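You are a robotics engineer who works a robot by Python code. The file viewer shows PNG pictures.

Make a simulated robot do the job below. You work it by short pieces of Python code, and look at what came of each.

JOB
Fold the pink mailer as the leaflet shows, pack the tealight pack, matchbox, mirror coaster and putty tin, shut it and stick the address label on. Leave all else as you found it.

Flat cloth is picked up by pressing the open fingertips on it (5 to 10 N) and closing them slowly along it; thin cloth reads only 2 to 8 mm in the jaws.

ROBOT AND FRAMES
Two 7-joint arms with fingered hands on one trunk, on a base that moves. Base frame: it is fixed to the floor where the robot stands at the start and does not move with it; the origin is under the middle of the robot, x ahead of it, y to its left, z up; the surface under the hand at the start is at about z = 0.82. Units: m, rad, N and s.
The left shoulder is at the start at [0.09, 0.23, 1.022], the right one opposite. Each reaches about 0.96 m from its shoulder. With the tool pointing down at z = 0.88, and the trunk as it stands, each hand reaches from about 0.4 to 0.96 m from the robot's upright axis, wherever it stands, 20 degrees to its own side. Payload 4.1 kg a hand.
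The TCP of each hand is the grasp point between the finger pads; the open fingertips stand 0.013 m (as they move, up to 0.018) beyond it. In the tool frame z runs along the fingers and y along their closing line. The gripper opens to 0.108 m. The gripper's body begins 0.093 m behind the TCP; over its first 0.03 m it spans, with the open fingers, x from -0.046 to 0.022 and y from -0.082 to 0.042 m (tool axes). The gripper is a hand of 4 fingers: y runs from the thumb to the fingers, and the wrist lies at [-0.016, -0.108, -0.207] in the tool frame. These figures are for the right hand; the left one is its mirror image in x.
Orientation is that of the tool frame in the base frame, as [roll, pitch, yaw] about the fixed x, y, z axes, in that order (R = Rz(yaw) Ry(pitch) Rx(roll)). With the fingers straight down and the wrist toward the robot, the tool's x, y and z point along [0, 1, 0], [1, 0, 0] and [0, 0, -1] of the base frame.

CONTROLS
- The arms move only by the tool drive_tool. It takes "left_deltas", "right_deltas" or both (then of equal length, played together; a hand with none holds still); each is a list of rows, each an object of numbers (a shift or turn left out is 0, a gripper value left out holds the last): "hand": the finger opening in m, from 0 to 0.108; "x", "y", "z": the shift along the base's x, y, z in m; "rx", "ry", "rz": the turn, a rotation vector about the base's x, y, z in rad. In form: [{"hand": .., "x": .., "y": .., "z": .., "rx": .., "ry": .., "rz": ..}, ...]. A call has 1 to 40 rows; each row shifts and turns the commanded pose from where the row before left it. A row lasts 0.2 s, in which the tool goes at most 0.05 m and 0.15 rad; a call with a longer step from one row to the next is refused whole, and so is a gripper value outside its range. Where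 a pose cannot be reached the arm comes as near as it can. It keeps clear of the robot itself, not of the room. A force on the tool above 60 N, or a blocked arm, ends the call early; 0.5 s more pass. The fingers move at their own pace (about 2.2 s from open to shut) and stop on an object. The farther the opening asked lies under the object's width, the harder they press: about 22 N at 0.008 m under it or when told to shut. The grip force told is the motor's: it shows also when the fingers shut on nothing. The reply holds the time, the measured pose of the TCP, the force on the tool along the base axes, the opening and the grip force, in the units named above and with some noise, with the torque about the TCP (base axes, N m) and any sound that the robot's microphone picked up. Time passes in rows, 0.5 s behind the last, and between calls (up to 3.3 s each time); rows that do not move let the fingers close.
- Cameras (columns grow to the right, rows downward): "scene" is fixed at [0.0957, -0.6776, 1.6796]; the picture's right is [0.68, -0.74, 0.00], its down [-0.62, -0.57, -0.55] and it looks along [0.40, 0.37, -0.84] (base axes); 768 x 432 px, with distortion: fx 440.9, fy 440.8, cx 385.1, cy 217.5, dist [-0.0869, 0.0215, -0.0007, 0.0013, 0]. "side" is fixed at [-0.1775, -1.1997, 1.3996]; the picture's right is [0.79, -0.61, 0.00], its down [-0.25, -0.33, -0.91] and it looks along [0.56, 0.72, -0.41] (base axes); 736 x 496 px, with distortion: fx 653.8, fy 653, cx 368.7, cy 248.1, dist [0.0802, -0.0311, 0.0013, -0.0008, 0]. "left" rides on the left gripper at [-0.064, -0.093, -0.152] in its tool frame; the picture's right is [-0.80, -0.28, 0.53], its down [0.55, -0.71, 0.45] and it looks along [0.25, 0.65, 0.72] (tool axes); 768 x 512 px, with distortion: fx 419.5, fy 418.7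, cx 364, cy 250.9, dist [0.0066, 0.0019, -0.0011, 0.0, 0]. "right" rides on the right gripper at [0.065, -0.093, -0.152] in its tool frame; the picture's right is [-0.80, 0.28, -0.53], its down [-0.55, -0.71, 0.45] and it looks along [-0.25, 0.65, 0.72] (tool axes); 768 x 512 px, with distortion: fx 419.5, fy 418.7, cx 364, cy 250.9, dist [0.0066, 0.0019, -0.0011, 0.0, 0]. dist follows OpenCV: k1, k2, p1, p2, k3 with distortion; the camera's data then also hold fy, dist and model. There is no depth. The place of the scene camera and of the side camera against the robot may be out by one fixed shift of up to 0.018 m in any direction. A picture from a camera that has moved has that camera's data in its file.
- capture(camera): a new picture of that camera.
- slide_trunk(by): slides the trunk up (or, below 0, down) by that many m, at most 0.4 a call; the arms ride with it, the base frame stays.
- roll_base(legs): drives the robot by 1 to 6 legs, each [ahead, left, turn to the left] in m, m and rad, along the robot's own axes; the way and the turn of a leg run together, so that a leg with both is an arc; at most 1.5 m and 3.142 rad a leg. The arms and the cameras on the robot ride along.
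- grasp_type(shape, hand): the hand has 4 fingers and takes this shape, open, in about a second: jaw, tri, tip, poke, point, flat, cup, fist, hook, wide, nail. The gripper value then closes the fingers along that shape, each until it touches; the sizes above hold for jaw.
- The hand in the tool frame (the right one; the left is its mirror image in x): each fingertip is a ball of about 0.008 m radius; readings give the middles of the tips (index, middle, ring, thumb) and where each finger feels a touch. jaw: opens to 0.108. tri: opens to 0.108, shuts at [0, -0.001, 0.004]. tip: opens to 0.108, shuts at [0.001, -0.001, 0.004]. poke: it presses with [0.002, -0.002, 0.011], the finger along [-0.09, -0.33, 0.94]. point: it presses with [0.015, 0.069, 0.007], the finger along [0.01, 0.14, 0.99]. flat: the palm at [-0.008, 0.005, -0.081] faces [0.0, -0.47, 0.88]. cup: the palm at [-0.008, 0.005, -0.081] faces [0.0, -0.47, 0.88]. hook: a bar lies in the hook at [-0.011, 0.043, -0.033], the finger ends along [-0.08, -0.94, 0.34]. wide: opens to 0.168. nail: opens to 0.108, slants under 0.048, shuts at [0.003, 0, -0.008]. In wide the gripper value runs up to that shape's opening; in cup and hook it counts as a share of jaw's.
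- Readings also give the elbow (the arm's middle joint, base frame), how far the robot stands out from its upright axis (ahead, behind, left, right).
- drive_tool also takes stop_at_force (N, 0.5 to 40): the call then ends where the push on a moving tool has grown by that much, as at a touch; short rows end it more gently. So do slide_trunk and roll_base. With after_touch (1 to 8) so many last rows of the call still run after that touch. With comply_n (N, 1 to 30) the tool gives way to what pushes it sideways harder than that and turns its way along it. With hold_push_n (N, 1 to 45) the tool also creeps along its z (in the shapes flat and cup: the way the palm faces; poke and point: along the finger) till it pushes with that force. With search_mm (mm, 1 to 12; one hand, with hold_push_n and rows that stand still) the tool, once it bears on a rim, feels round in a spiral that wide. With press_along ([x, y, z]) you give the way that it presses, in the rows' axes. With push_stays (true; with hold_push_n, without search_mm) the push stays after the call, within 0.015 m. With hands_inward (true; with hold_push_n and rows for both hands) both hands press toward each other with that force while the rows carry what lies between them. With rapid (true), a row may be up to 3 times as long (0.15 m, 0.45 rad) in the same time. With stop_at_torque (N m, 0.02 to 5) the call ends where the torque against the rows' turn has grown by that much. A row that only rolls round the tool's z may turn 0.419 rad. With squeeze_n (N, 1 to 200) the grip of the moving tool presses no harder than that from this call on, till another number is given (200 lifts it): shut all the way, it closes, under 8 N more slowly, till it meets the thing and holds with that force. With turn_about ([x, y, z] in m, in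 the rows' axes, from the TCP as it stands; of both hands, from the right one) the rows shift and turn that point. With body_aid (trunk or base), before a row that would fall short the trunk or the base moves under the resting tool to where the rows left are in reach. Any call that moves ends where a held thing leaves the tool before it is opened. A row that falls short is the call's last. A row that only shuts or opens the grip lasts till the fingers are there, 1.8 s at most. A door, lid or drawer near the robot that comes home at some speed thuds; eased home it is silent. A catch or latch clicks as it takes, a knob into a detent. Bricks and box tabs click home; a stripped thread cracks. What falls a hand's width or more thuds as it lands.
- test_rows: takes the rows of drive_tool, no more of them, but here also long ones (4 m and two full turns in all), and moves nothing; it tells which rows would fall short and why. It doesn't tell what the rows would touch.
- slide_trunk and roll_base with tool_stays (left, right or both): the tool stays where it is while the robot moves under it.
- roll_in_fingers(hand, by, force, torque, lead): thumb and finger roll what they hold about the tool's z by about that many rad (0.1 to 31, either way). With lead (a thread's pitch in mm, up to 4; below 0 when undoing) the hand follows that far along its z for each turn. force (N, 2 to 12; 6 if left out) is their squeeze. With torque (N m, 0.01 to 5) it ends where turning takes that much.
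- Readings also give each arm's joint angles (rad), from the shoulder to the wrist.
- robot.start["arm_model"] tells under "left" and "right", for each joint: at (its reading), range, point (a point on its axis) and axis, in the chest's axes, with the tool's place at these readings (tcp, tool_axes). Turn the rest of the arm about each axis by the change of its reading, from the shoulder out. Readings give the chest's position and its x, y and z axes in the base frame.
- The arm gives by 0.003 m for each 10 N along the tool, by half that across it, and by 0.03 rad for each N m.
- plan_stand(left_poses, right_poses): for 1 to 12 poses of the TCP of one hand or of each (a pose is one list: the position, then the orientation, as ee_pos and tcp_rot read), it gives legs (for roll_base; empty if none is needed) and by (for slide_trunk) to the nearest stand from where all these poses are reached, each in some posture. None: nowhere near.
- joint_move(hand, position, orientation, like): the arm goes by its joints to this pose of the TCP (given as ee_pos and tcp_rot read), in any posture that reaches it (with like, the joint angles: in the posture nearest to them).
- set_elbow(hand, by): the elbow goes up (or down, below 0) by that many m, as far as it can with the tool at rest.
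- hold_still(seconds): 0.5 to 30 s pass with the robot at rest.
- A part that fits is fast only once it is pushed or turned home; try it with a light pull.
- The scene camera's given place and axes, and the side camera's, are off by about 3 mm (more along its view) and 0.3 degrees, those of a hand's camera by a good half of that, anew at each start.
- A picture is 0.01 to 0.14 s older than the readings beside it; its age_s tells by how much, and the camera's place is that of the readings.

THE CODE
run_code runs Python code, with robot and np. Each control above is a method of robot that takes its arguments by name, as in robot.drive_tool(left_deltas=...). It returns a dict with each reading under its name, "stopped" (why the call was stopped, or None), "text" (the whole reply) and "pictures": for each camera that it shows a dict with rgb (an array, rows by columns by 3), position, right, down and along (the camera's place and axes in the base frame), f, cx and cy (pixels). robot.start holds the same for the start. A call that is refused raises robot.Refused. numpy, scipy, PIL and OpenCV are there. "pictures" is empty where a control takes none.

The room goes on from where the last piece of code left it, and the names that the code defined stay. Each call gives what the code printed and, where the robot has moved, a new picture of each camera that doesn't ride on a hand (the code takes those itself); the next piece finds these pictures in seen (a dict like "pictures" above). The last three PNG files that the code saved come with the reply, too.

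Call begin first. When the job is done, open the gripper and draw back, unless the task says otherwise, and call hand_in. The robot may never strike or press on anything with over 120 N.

Request:
begin()

```text
The code runs in /workdir/runs/start0.
time_s: 0.0
left_ee_pos: [0.655, -0.0854, 1.0301]
left_tcp_rot: [-3.139, -0.001, 1.569]
left_contact_force: [-0.2, -0.9, 0.6]
left_wrist_torque: [-0.01, 0.0, -0.01]
left_grip_width: 0.1074
left_finger_force: 0.0
left_shape: jaw
left_fingertips: [[-0.009, 0.0615, 0.0041], [0.0101, 0.062, 0.0042], [0.0278, 0.0621, 0.0001], [0.0068, -0.0611, 0.0021]]
left_joint angles: [1.977, 0.545, -1.276, 1.227, -1.747, 1.503, -2.028]
left_elbow: [0.4304, 0.2434, 1.1901]
right_ee_pos: [0.4434, -0.509, 1.0772]
right_tcp_rot: [-3.14, -0.001, 1.57]
right_contact_force: [0.3, 0.0, 0.4]
right_wrist_torque: [-0.02, -0.01, 0.0]
right_grip_width: 0.1075
right_finger_force: 0.1
right_shape: jaw
right_fingertips: [[0.0093, 0.061, 0.0042], [-0.0103, 0.062, 0.0049], [-0.0284, 0.062, -0.0001], [-0.0067, -0.0611, 0.0021]]
right_joint angles: [0.456, 2.566, -0.689, 1.787, -0.449, 0.817, 2.737]
right_elbow: [0.0013, -0.4651, 1.2913]
trunk travel left (down, up): [-0.5, 0.44]
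robot x, y, heading: [-0.0017, 0.0027, -0.002]
stands out: [0.736, 0.289, 0.317, 0.638]
chest position: [0.0027, -0.0022, 0.9931]
chest axes: [[1.0, 0.0, -0.0032], [0.0, 1.0, 0.0019], [0.0032, -0.0019, 1.0]]
at 0 s; pictures: scene, side
```

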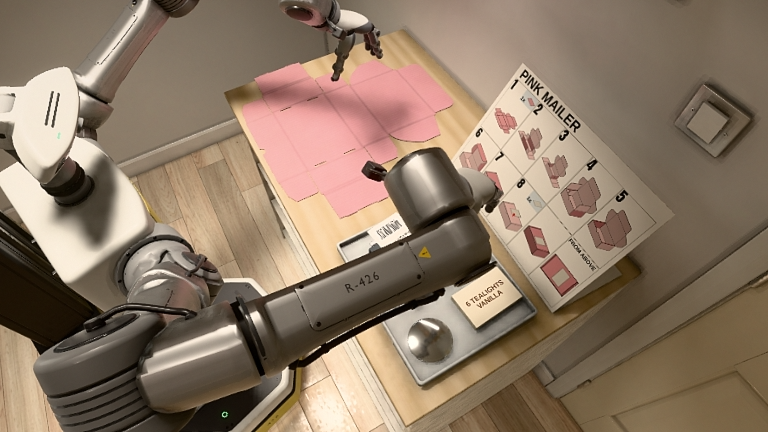

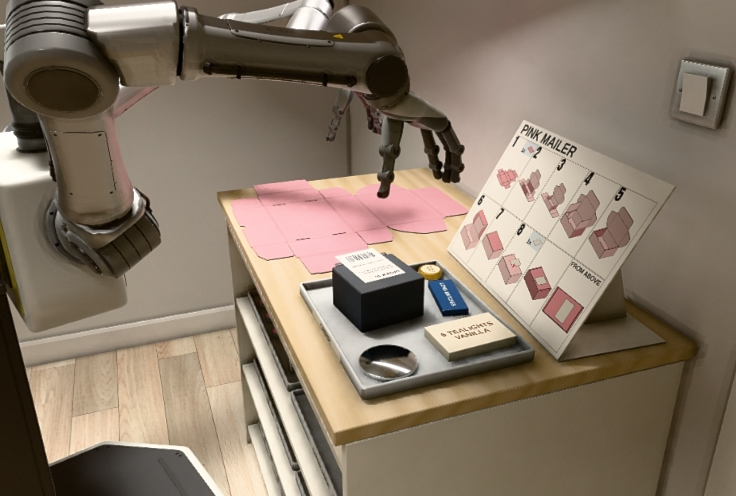

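```python
from PIL import Image
import os, json
print(robot.start.keys())
print(robot.start['text'][:300])
def save(p,name,scale=1,box=None):
    im=Image.fromarray(p['rgb'] if isinstance(p,dict) else p)
    if box: im=im.crop(box)
    if scale!=1: im=im.resize((int(im.width*scale),int(im.height*scale)),Image.LANCZOS)
    im.save(name)
r=robot.capture(camera='left'); pl=r['pictures']['left']; save(pl,'l.png')
r=robot.capture(camera='right'); pr=r['pictures']['right']; save(pr,'r.png')
print({k:v for k,v in pl.items() if k!='rgb'})
print({k:v for k,v in pr.items() if k!='rgb'})
print(r['text'])
print(robot.start['arm_model'])
```

```text
dict_keys(['stopped', 'text', 'time_s', 'left_ee_pos', 'left_tcp_rot', 'left_contact_force', 'left_wrist_torque', 'left_grip_width', 'left_finger_force', 'left_shape', 'left_fingertips', 'left_joint angles', 'left_elbow', 'right_ee_pos', 'right_tcp_rot', 'right_contact_force', 'right_wrist_torque', 'right_grip_width', 'right_finger_force', 'right_shape', 'right_fingertips', 'right_joint angles', 'right_elbow', 'trunk travel left (down, up)', 'robot x, y, heading', 'stands out', 'chest position', 'chest axes', 'pictures', 'arm_model'])
time_s: 0.0
left_ee_pos: [0.655, -0.0854, 1.0301]
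left_tcp_rot: [-3.139, -0.001, 1.569]
left_contact_force: [-0.2, -0.9, 0.6]
left_wrist_torque: [-0.01, 0.0, -0.01]
left_grip_width: 0.1074
left_finger_force: 0.0
left_shape: jaw
left_fingertips: [[-0.009, 0.0615, 0.0041], [0.0101, 0.062, 0.0042], [0.
{'position': array([ 0.5614, -0.1496,  1.1844]), 'right': array([-0.2821, -0.798 , -0.5325]), 'down': array([-0.7071,  0.5481, -0.4467]), 'along': array([ 0.6484,  0.2505, -0.7189]), 'f': 419.5, 'cx': 364.0, 'cy': 250.9, 'fy': 418.7, 'dist': array([ 0.0066,  0.0019, -0.0011,  0.    ,  0.    ]), 'model': 'radial', 'age_s': 0.052}
{'position': array([ 0.3514, -0.4449,  1.2298]), 'right': array([ 0.2833, -0.7984,  0.5312]), 'down': array([-0.7074, -0.5481, -0.4466]), 'along': array([ 0.6477, -0.2493, -0.72  ]), 'f': 419.5, 'cx': 364.0, 'cy': 250.9, 'fy': 418.7, 'dist': array([ 0.0066,  0.0019, -0.0011,  0.    ,  0.    ]), 'model': 'radial', 'age_s': 0.027}
taken
{'left': {'at': [1.97833, 0.54384, -1.27618, 1.22627, -1.74707, 1.50238, -2.02772], 'range': [[-1.15192, 2.96706], [-0.40143, 2.56563], [-2.56563, 2.56563], [0.03491, 2.51327], [-2.86234, 2.86234], [-2.00713, 2.00713], [-3.00197, 3.00197]], 'point': [[0.0668, 0.1676, 0.0002], [0.0867, 0.2323, 0.0291], [0.1889, 0.2458, 0.0798], [0.4304, 0.2461, 0.2004], [0.4971, 0.1656, 0.2354], [0.5385, -0.0641, 0.2483], [0.5718, -0.0642, 0.2046]], 'axis': [[0.0009, -0.9559, -0.2937], [-0.3991, -0.2696, 0.8764], [-0.8895, -0.1179, -0.4414], [0.4465, -0.0196, -0.8946], [-0.3915, 0.8947, -0.215], [0.7138, 0.4428, 0.5427], [-0.6061, 0.0023, 0.7954]], 'slides': [False, False, False, False, False, False, False], 'tcp': [0.6478, -0.0809, 0.042], 'tool_axes': [[-0.0001, 1.0, -0.0029], [1.0, 0.0001, 0.0054], [0.0054, -0.0029, -1.0]]}, 'right': {'at': [0.4564, 2.56511, -0.68975, 1.78722, -0.44907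, 0.81647, 2.73703], 'range': [[-1.15192, 2.96706], [-0.40143, 2.56563], [-2.56563, 2.56563], [0.03491, 2.51327], [-2.86234, 2.86234], [-2.00713, 2.00713], [-3.00197, 3.00197]], 'point': [[0.0668, -0.1637, 0.0008], [0.0764, -0.2367, 0.0031], [0.0437, -0.3013, 0.0923], [-0.0039, -0.4654, 0.3012], [0.0937, -0.5159, 0.3107], [0.3268, -0.5205, 0.2951], [0.3602, -0.5207, 0.2513]], 'axis': [[-0.0009, -0.9548, 0.2974], [-0.8963, -0.131, -0.4236], [-0.2844, -0.5629, 0.776], [0.308, 0.7129, 0.63], [0.9478, -0.2876, -0.138], [0.3134, 0.9199, 0.2358], [0.6059, -0.0025, -0.7955]], 'slides': [False, False, False, False, False, False, False], 'tcp': [0.4361, -0.505, 0.0886], 'tool_axes': [[0.0003, 1.0, -0.003], [1.0, -0.0003, 0.0052], [0.0052, -0.003, -1.0]]}}
at 0 s; pictures: l.png, r.png
```

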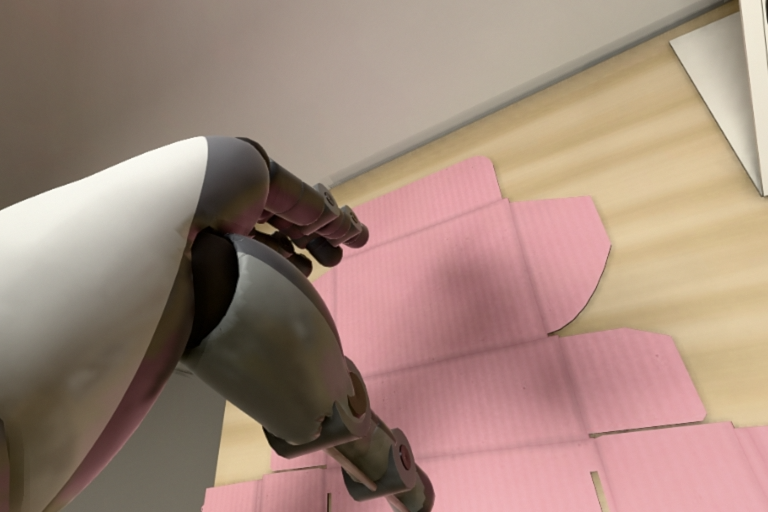

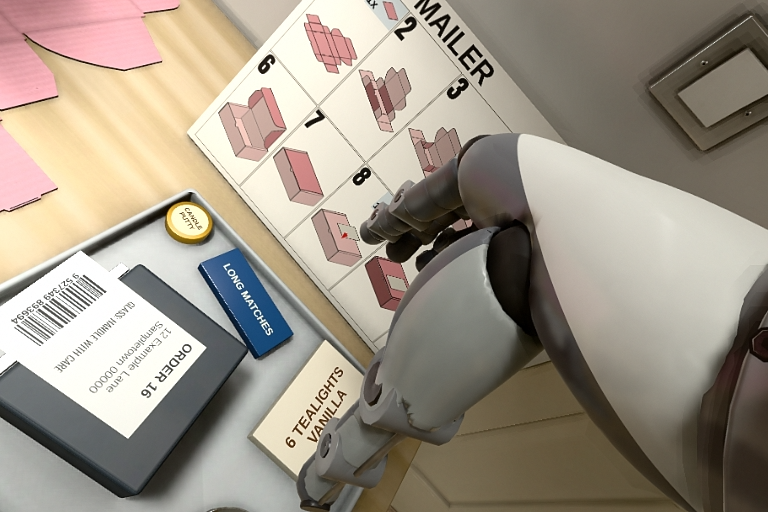

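```python
import cv2
from scipy.spatial.transform import Rotation as Rot
np.set_printoptions(precision=4,suppress=True,linewidth=160)
def Kof(p): return np.array([[p['f'],0,p['cx']],[0,p.get('fy',p['f']),p['cy']],[0,0,1.]])
def Rof(p): return np.array([p['right'],p['down'],p['along']],float)
def dist(p): return np.array(p.get('dist',np.zeros(5)),float)
def ray(p,uv):
    n=cv2.undistortPoints(np.array([[uv]],float),Kof(p),dist(p))[0,0]
    d=Rof(p).T@np.array([n[0],n[1],1]); return np.array(p['position'],float),d/np.linalg.norm(d)
def onz(p,uv,z):
    o,d=ray(p,uv); return o+d*(z-o[2])/d[2]
def proj(p,X):
    X=np.atleast_2d(np.array(X,float)); c=(X-np.array(p['position']))@Rof(p).T
    uv,_=cv2.projectPoints(c,np.zeros(3),np.zeros(3),Kof(p),dist(p)); return uv[:,0,:]
def tri(*obs):
    A=np.zeros((3,3));b=np.zeros(3)
    rs=[ray(p,uv) for p,uv in obs]
    for o,d in rs:
        M=np.eye(3)-np.outer(d,d);A+=M;b+=M@o
    X=np.linalg.solve(A,b)
    return X,[round(float(np.linalg.norm(np.cross(X-o,d))),4) for o,d in rs]
S0=robot.start['pictures']
sc,sd=S0['scene'],S0['side']
print({k:v for k,v in sc.items() if k!='rgb'})
for n,a,b in [('leaf TL',(523,64),(524,121)),('leaf TR',(675,214),(675,187)),('leaf BR',(553,313),(558,360)),('table near right',(407,427),(336,434)),('table near left',(225,92),(218,192)),('table far right',(641,268),(697,349))]:
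    print(n,tri((sc,a),(sd,b)))
print(tri((pr,(187,134)),(sd,(447,249))))
def ortho(p,z,x0,x1,y0,y1,res=0.001):
    xs=np.arange(x1,x0,-res); ys=np.arange(y1,y0,-res)
    X,Y=np.meshgrid(xs,ys,indexing='ij')
    P=np.stack([X.ravel(),Y.ravel(),np.full(X.size,z)],1)
    c=(P-np.array(p['position']))@Rof(p).T
    x=c[:,0]/c[:,2];y=c[:,1]/c[:,2];r2=x*x+y*y
    k1,k2,p1,p2,k3=dist(p)
    f=1+k1*r2+k2*r2**2+k3*r2**3
    xd=x*f+2*p1*x*y+p2*(r2+2*x*x); yd=y*f+p1*(r2+2*y*y)+2*p2*x*y
    K=Kof(p);u=K[0,0]*xd+K[0,2];v=K[1,1]*yd+K[1,2]
    u[(c[:,2]<0.01)|(r2>2.5)]=-10
    return cv2.remap(p['rgb'],u.reshape(X.shape).astype('f4'),v.reshape(X.shape).astype('f4'),cv2.INTER_CUBIC)
def grid(im,x0,x1,y0,y1,res,step=0.05):
    im=im.copy()
    for x in np.arange(np.ceil(x0/step)*step,x1,step):
        r=int(round((x1-x)/res)); 
        ov=im.copy();cv2.line(ov,(0,r),(im.shape[1],r),(0,0,255),1); im=cv2.addWeighted(ov,.3,im,.7,0)
        cv2.putText(im,'%.2f'%x,(2,r-2),0,0.4,(0,0,255),1)
    for y in np.arange(np.ceil(y0/step)*step,y1,step):
        c=int(round((y1-y)/res)); 
        ov=im.copy();cv2.line(ov,(c,0),(c,im.shape[0]),(0,0,255),1); im=cv2.addWeighted(ov,.3,im,.7,0)
        cv2.putText(im,'%.2f'%y,(c+2,12),0,0.4,(0,0,255),1)
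    return im
def osave(p,z,x0,x1,y0,y1,name,res=0.001,step=0.05):
    save(grid(ortho(p,z,x0,x1,y0,y1,res),x0,x1,y0,y1,res,step),name)
osave(sc,0.82,0.25,0.95,-0.85,0.25,'o1.png')
osave(sd,0.82,0.25,0.95,-0.85,0.25,'o2.png')
save(sc,'leaf.png',4,(440,55,690,320))
```

```text
{'position': array([ 0.0957, -0.6776,  1.6796]), 'right': array([ 0.6759, -0.737 ,  0.    ]), 'down': array([-0.6163, -0.5651, -0.5485]), 'along': array([ 0.4043,  0.3707, -0.8362]), 'f': 440.9, 'cx': 385.1, 'cy': 217.5, 'fy': 440.8, 'dist': array([-0.0869,  0.0215, -0.0007,  0.0013,  0.    ]), 'model': 'radial', 'age_s': 0.02}
leaf TL (array([ 0.8563, -0.3697,  1.0939]), [0.0027, 0.0027])
leaf TR (array([ 0.704 , -0.7649,  1.0952]), [0.0017, 0.0017])
leaf BR (array([ 0.5635, -0.7115,  0.8338]), [0.0005, 0.0005])
table near right (array([ 0.2055, -0.6323,  0.8235]), [0.0018, 0.0018])
table near left (array([0.5196, 0.3545, 0.8146]), [0.0013, 0.0013])
table far right (array([ 0.7996, -0.8058,  0.8117]), [0.0036, 0.0036])
(array([ 0.6941, -0.3329,  0.845 ]), [0.0017, 0.0017])
at 0 s; pictures: o1.png, o2.png, leaf.png
```

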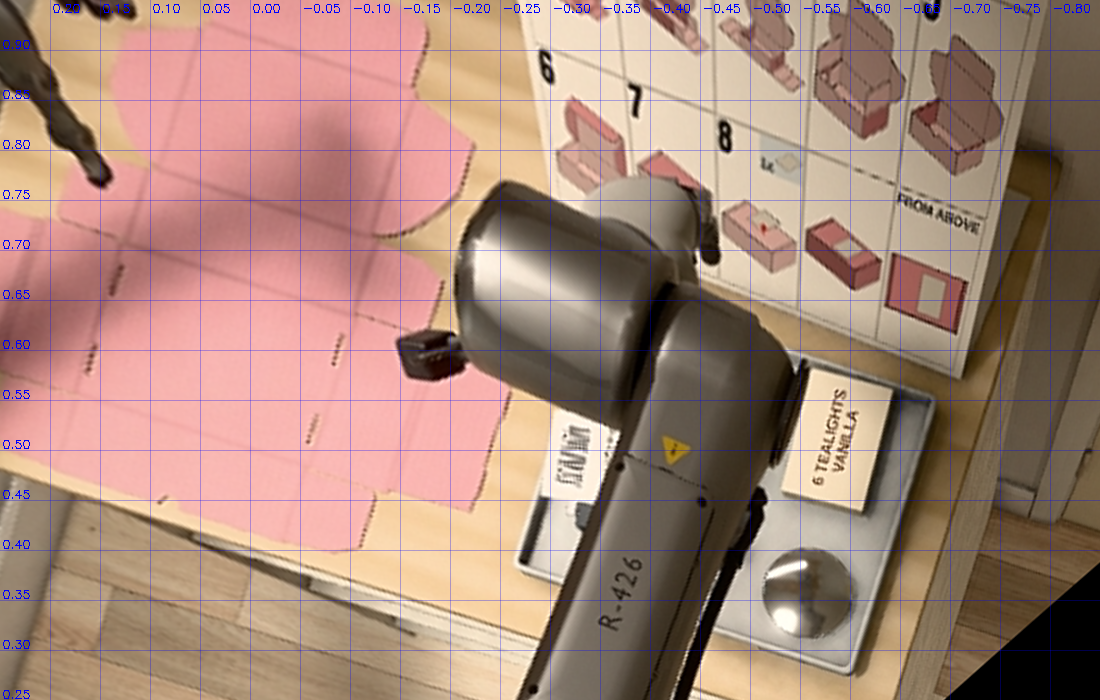

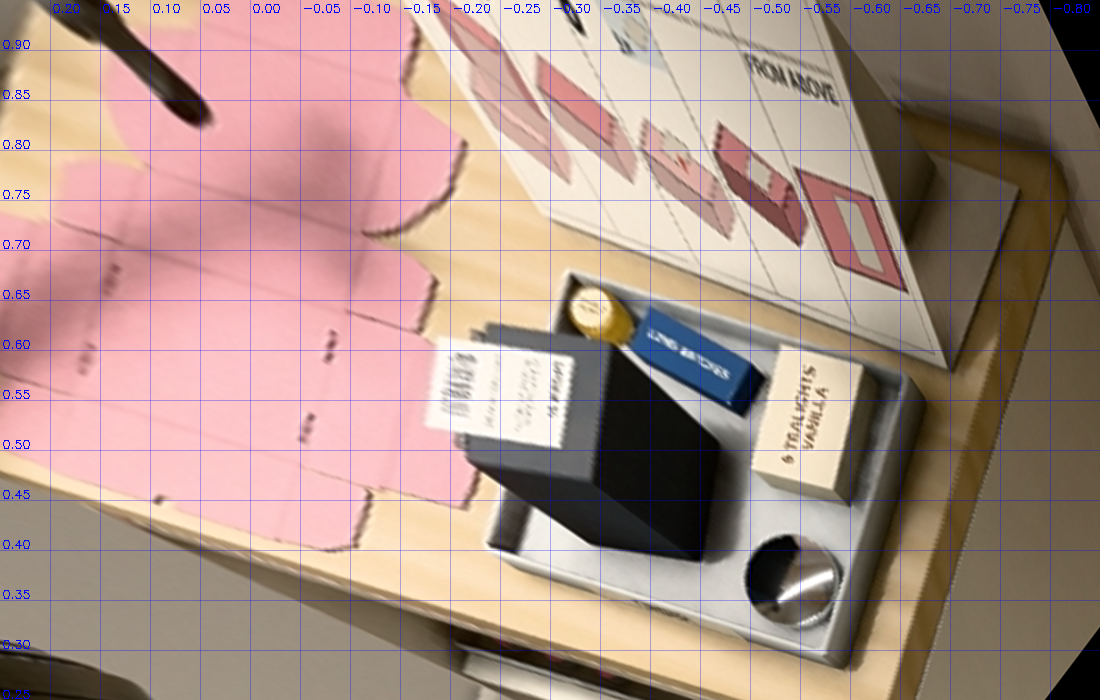

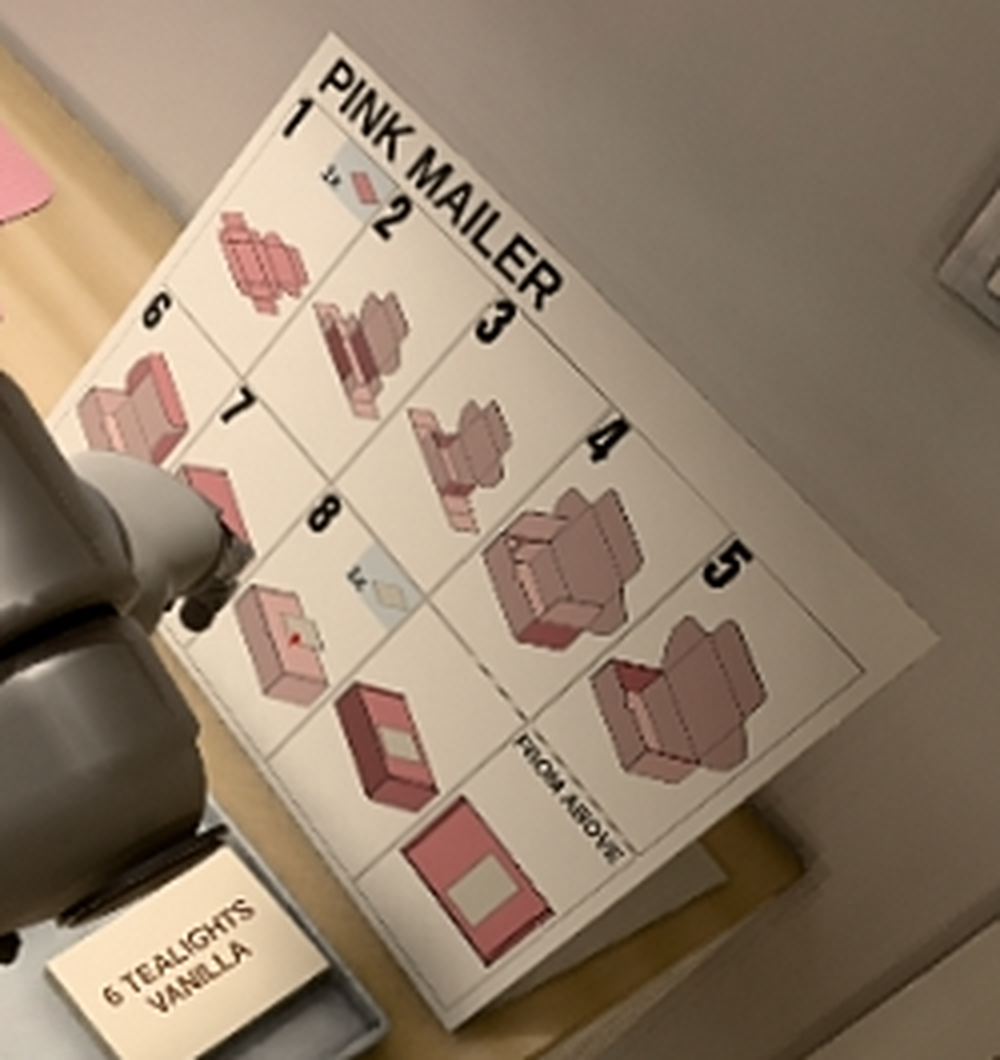

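```python
ST={}
def upd(r):
    for k,v in r.items():
        if k not in('pictures','text','arm_model'): ST[k]=v
    return r
upd(robot.start)
def pos(h): return np.array(ST[h+'_ee_pos'],float)
def rot(h): return Rot.from_euler('xyz',ST[h+'_tcp_rot'])
def frc(h): return np.array(ST[h+'_contact_force'],float)
def rows_between(p0,R0,p1,R1,step=0.04,rstep=0.12,n=None,hand=None):
    d=np.array(p1)-p0; rv=(R1*R0.inv()).as_rotvec()
    if n is None: n=max(1,int(np.ceil(np.linalg.norm(d)/step)),int(np.ceil(np.linalg.norm(rv)/rstep)))
    row=dict(x=d[0]/n,y=d[1]/n,z=d[2]/n,rx=rv[0]/n,ry=rv[1]/n,rz=rv[2]/n)
    row={k:float(v) for k,v in row.items()}
    if hand is not None: row['hand']=float(hand)
    return [dict(row) for _ in range(n)]
def brief(r,h=None):
    for hh in ([h] if h else ['left','right']):
        print(hh,'pos',pos(hh),'rot',np.array(ST[hh+'_tcp_rot']),'F',frc(hh),'w',ST[hh+'_grip_width'],'gf',ST[hh+'_finger_force'])
    if r.get('stopped'): print('STOPPED',r['stopped'])
def move(h,p=None,R=None,step=0.04,rstep=0.12,hand=None,quiet=False,**kw):
    p0,R0=pos(h),rot(h)
    rows=rows_between(p0,R0,p0 if p is None else p,R0 if R is None else R,step,rstep,hand=hand)
    while rows:
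        r=upd(robot.drive_tool(**{h+'_deltas':rows[:40]},**kw)); rows=rows[40:]
        if r['stopped']: break
    if not quiet: brief(r,h)
    return r
def cap(c):
    r=upd(robot.capture(camera=c)); return r['pictures'][c]
r=move('right',pos('right')+[0.0,-0.08,0.10]); print(r['text'])
pa=cap('right'); save(pa,'a.png',1.5)
r=move('right',pos('right')+[-0.06,-0.16,0.0])
pb=cap('right'); save(pb,'b.png',1.5)
```

```text
right pos [ 0.4444 -0.5877  1.1764] rot [-3.138 -0.002  1.57 ] F [ 0.7 -0.2 -0.7] w 0.1075 gf 0.0
time_s: 1.3
left_ee_pos: [0.655, -0.0852, 1.0298]
left_tcp_rot: [-3.139, -0.001, 1.569]
left_contact_force: [-0.2, 0.8, 0.0]
left_wrist_torque: [-0.02, 0.04, 0.01]
left_grip_width: 0.1074
left_finger_force: 0.1
left_shape: jaw
left_fingertips: [[-0.009, 0.0615, 0.0041], [0.0101, 0.062, 0.0042], [0.0278, 0.0621, 0.0001], [0.0068, -0.0611, 0.0021]]
left_joint angles: [1.977, 0.545, -1.276, 1.229, -1.747, 1.503, -2.026]
left_elbow: [0.4304, 0.2434, 1.1901]
right_ee_pos: [0.4444, -0.5877, 1.1764]
right_tcp_rot: [-3.138, -0.002, 1.57]
right_contact_force: [0.7, -0.2, -0.7]
right_wrist_torque: [0.04, 0.0, 0.0]
right_grip_width: 0.1075
right_finger_force: 0.0
right_shape: jaw
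right_fingertips: [[0.0093, 0.061, 0.0042], [-0.0103, 0.062, 0.0049], [-0.0284, 0.062, -0.0001], [-0.0067, -0.0611, 0.0021]]
right_joint angles: [0.368, 2.449, -0.515, 1.3, -0.469, 1.203, 2.649]
right_elbow: [0.0336, -0.4997, 1.2757]
right joints allow a turn about the tool's z of: [0.349, -1.222]
trunk travel left (down, up): [-0.5, 0.44]
robot x, y, heading: [-0.0017, 0.0027, -0.002]
stands out: [0.736, 0.289, 0.317, 0.715]
chest position: [0.0035, -0.0017, 0.9934]
chest axes: [[1.0, 0.0, -0.0034], [0.0, 1.0, 0.0024], [0.0034, -0.0024, 1.0]]
right pos [ 0.3837 -0.7483  1.1781] rot [-3.142 -0.001  1.57 ] F [-0.9 -0.2  0.2] w 0.1075 gf 0.1
at 3 s; pictures: scene, side, a.png, b.png
```

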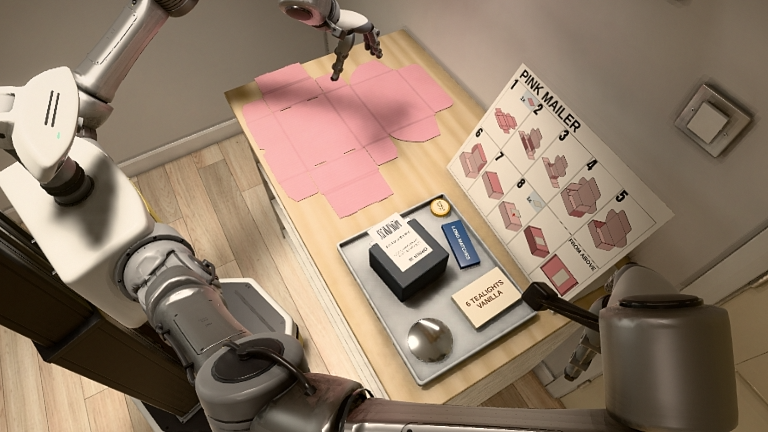

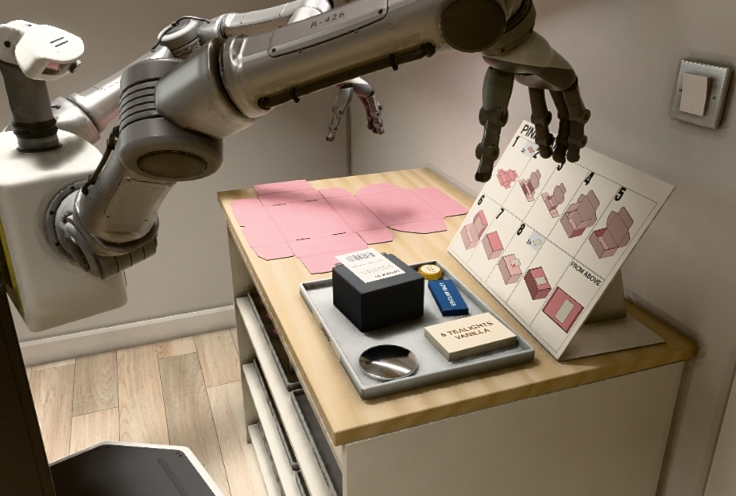

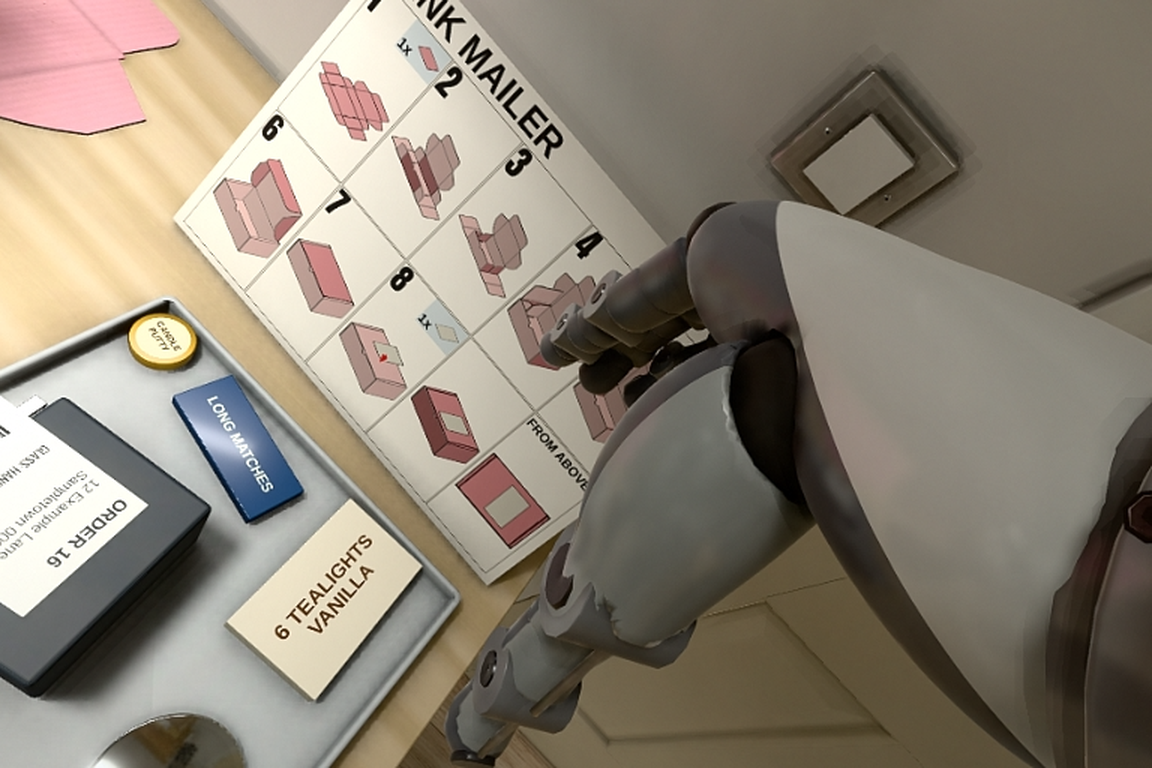

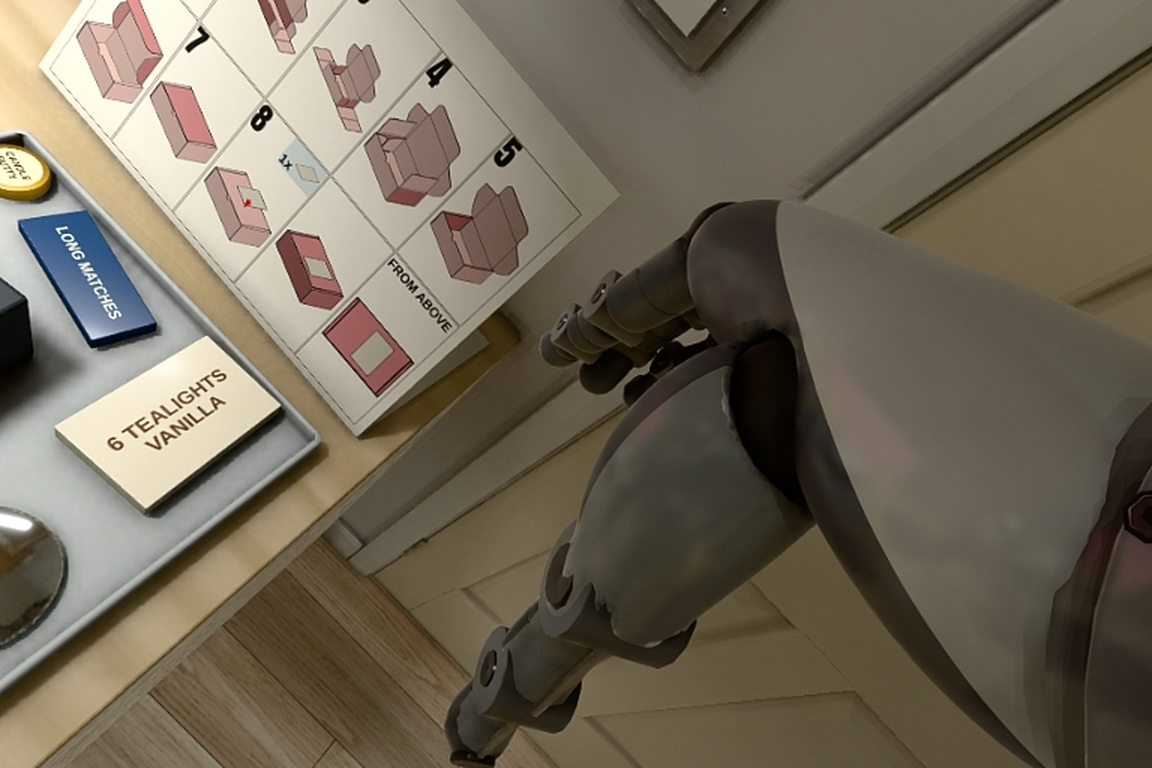

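```python
scene0=seen['scene']; side0=seen['side']
r=move('right',[0.50,-0.72,1.12]); r=move('right',[0.53,-0.72,1.07])
pc=cap('right')
r=move('right',[0.58,-0.60,1.07])
pd=cap('right')
r=move('right',[0.62,-0.48,1.07])
pe=cap('right')
def planewarp(p,O,U,V,w,h,res):
    us=np.arange(0,w,res); vs=np.arange(0,h,res)
    A,B=np.meshgrid(us,vs)
    P=O+A.ravel()[:,None]*U+B.ravel()[:,None]*V
    c=(P-np.array(p['position']))@Rof(p).T
    x=c[:,0]/c[:,2];y=c[:,1]/c[:,2];r2=x*x+y*y
    k1,k2,p1,p2,k3=dist(p)
    f=1+k1*r2+k2*r2**2+k3*r2**3
    xd=x*f+2*p1*x*y+p2*(r2+2*x*x); yd=y*f+p1*(r2+2*y*y)+2*p2*x*y
    K=Kof(p);u=K[0,0]*xd+K[0,2];v=K[1,1]*yd+K[1,2]
    u[(c[:,2]<0.01)|(r2>2.5)]=-10
    return cv2.remap(p['rgb'],u.reshape(A.shape).astype('f4'),v.reshape(A.shape).astype('f4'),cv2.INTER_CUBIC)
TL=np.array([0.8563,-0.3697,1.0939]);TR=np.array([0.704,-0.7649,1.0952]);BR=np.array([0.5635,-0.7115,0.8338])
U=(TR-TL)/np.linalg.norm(TR-TL);V=(BR-TR)/np.linalg.norm(BR-TR)
save(planewarp(pe,TL-0.01*U+0.03*V,U,V,0.27,0.28,0.00025),'a.png')
save(planewarp(pd,TL+0.1*U+0.03*V,U,V,0.27,0.28,0.00025),'b.png')
save(planewarp(pc,TL+0.18*U+0.03*V,U,V,0.27,0.28,0.00025),'c.png')
```

```text
right pos [ 0.5002 -0.7204  1.1186] rot [-3.14  -0.001  1.57 ] F [ 0.   0.  -0.8] w 0.1075 gf 0.1
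right pos [ 0.5278 -0.7191  1.0681] rot [-3.136 -0.001  1.571] F [-0.6  0.3  0.1] w 0.1075 gf 0.0
right pos [ 0.5807 -0.6009  1.0745] rot [-3.138  0.001  1.569] F [ 0.3 -0.6  0.6] w 0.1075 gf 0.1
right pos [ 0.619  -0.4807  1.0685] rot [-3.138  0.001  1.569] F [-0.5 -0.7  0.8] w 0.1075 gf 0.0
at 8 s; pictures: scene, side, a.png, b.png, c.png
```

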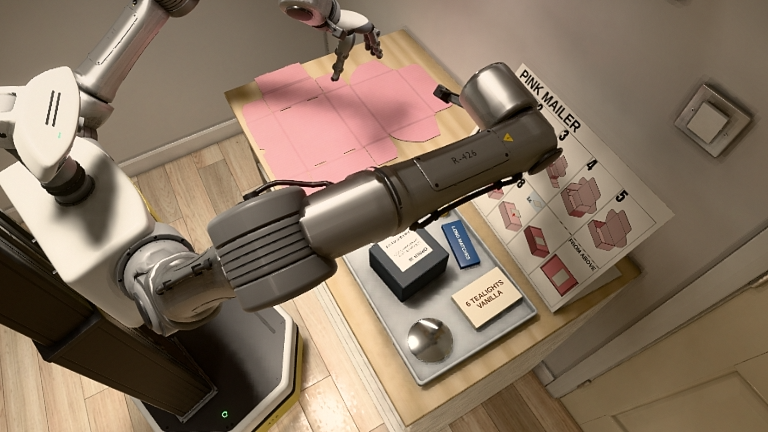

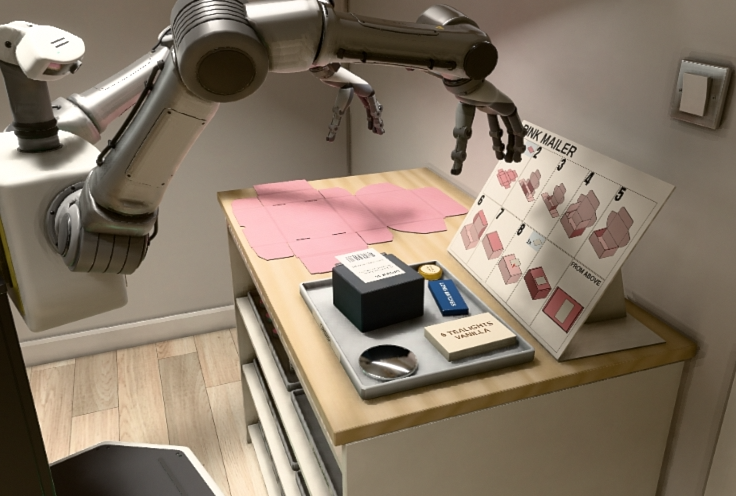

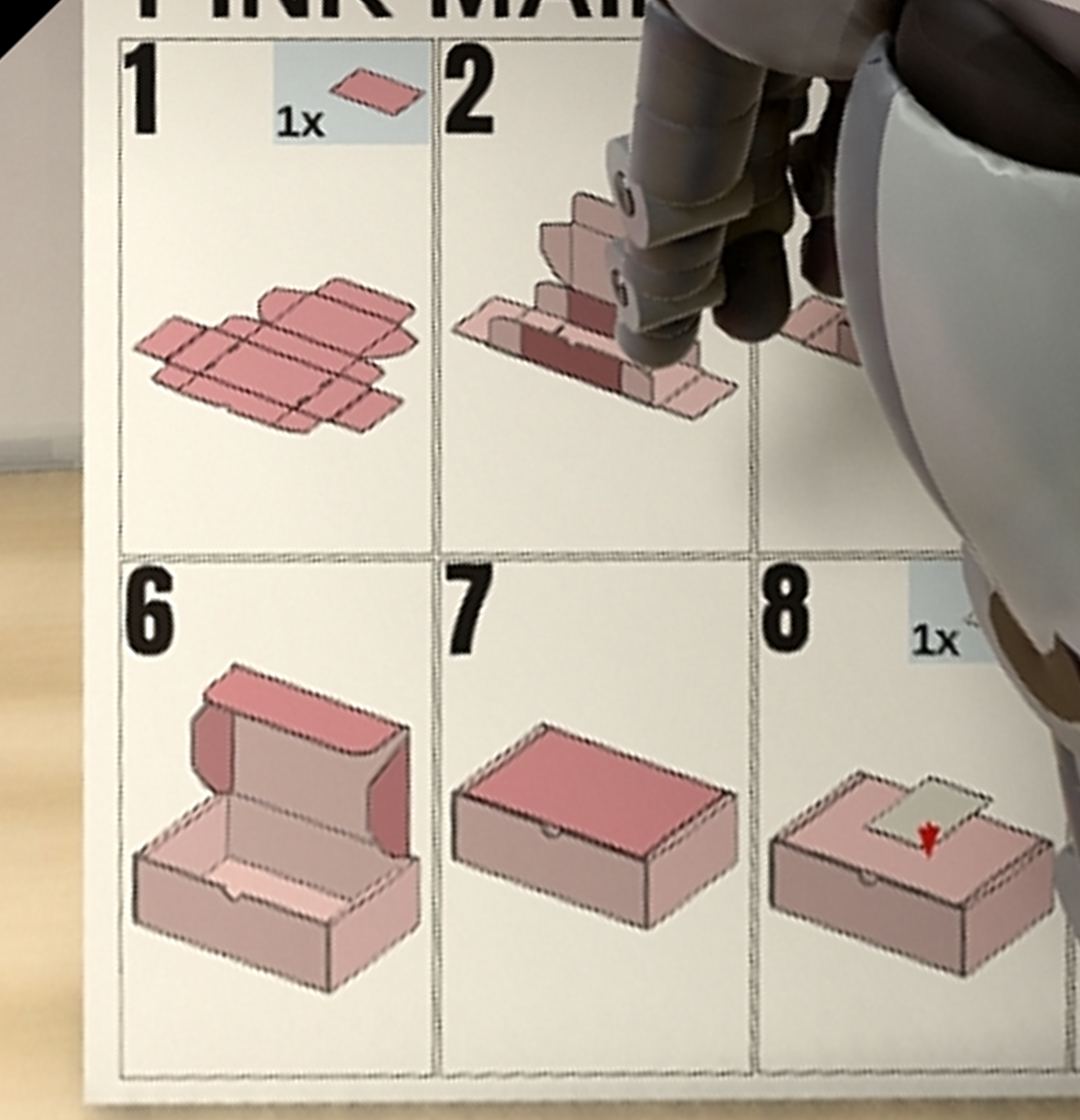

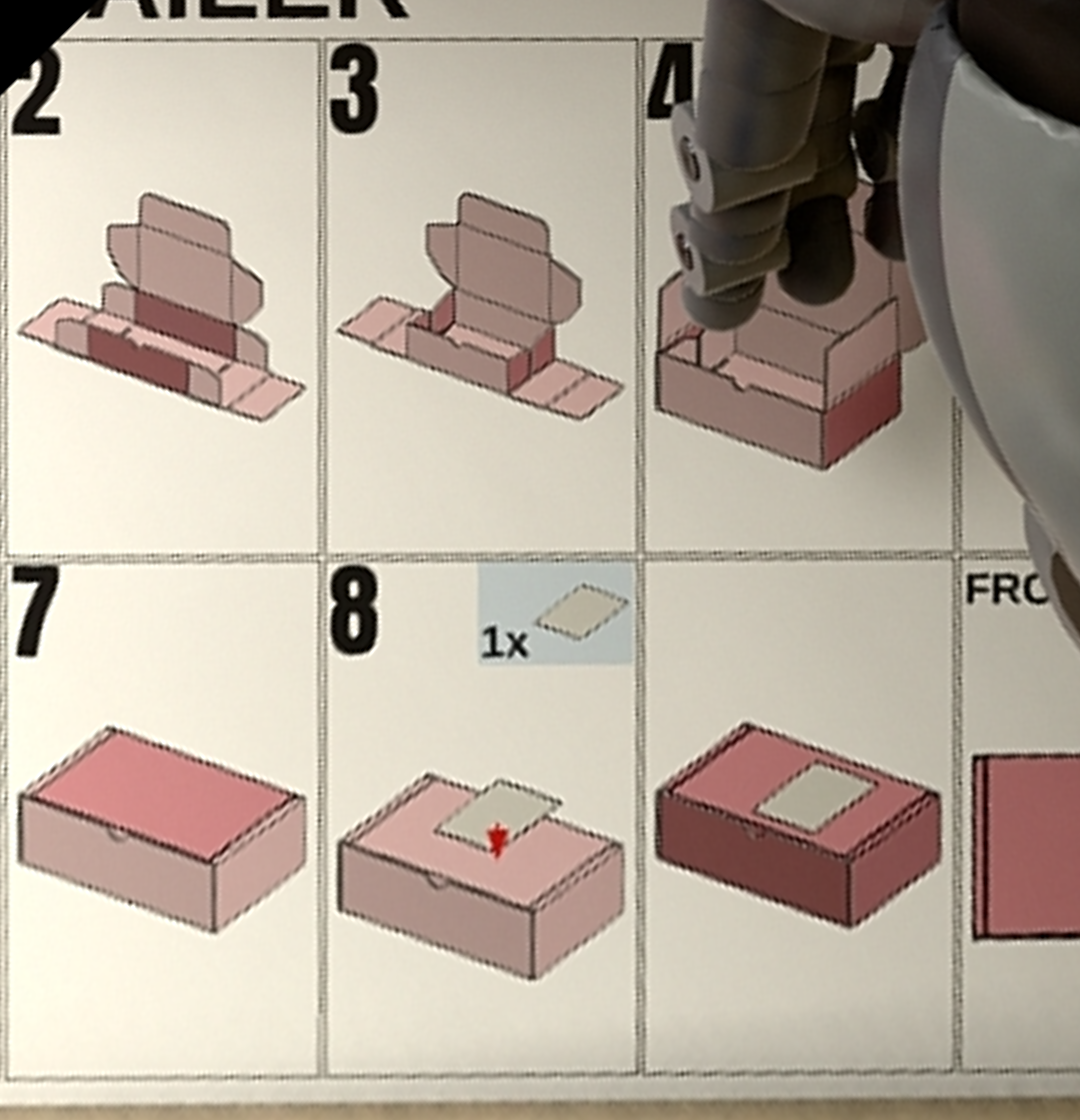

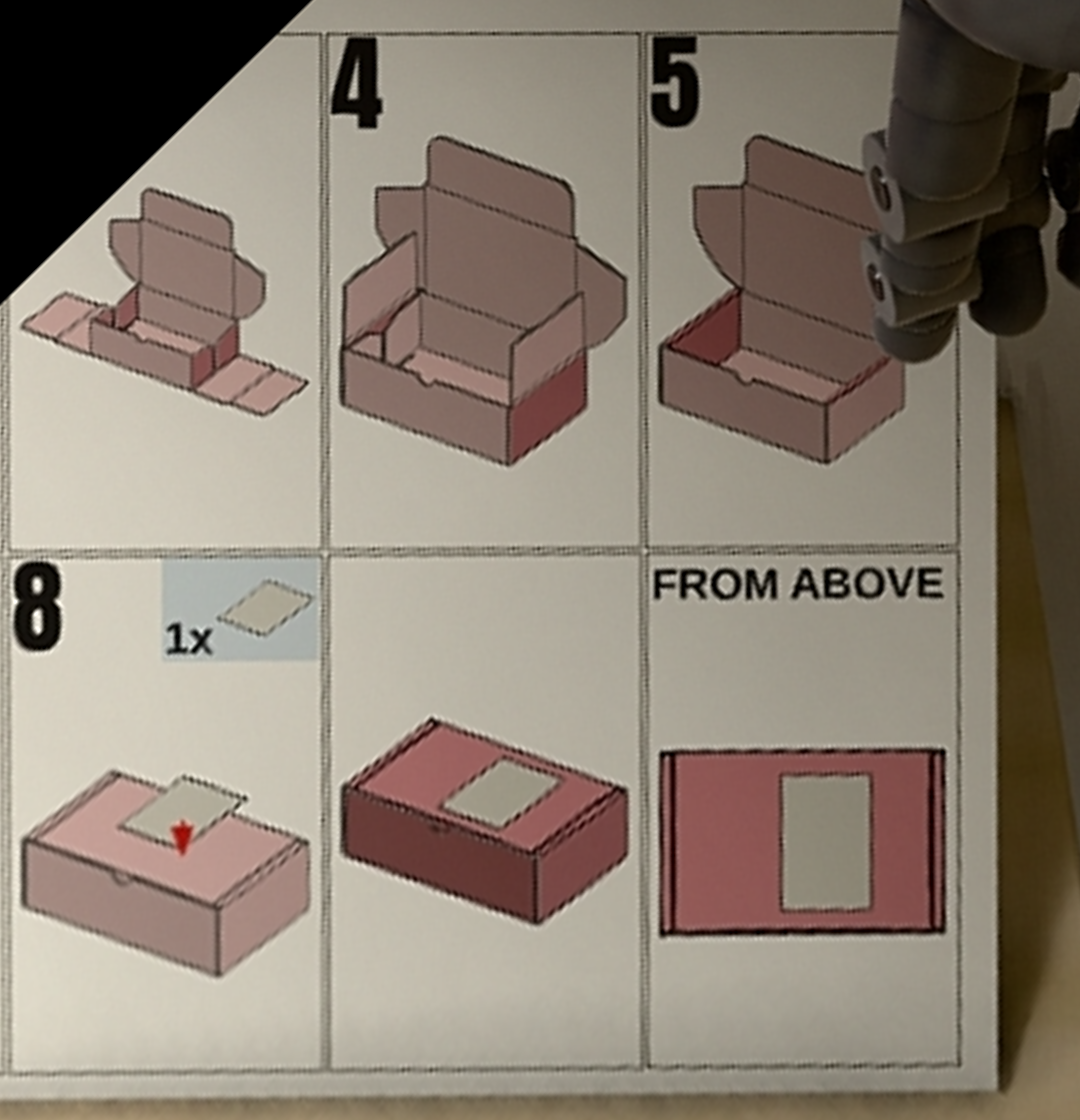

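```python
for uv in [(130,180),(240,134)]: print('scene floor',onz(scene0,uv,0))
for uv in [(20,366),(230,327)]: print('side floor',onz(side0,uv,0))
for uv in [(225,92),(406,29),(407,427),(641,268)]: print('table',onz(scene0,uv,0.82))
for uv in [(218,192),(428,168),(336,434),(697,349)]: print('table',onz(side0,uv,0.82))
print(tri((scene0,(406,29)),(side0,(428,168))))
save(scene0,'a.png',4,(210,10,490,240))
save(side0,'b.png',4,(200,150,500,300))
save(side0,'c.png',4,(280,230,560,410))
```

```text
scene floor [0.2121 1.1554 0.    ]
scene floor [0.7782 0.9882 0.    ]
side floor [0.0692 1.2001 0.    ]
side floor [0.7894 0.9745 0.    ]
table [0.518  0.3475 0.82  ]
table [1.1077 0.1569 0.82  ]
table [ 0.2044 -0.6313  0.82  ]
table [ 0.7966 -0.807   0.82  ]
table [0.5122 0.3411 0.82  ]
table [1.0951 0.1593 0.82  ]
table [ 0.2094 -0.6296  0.82  ]
table [ 0.7805 -0.8106  0.82  ]
(array([1.0992, 0.1563, 0.8218]), [0.0054, 0.0054])
at 8 s; pictures: a.png, b.png, c.png
```

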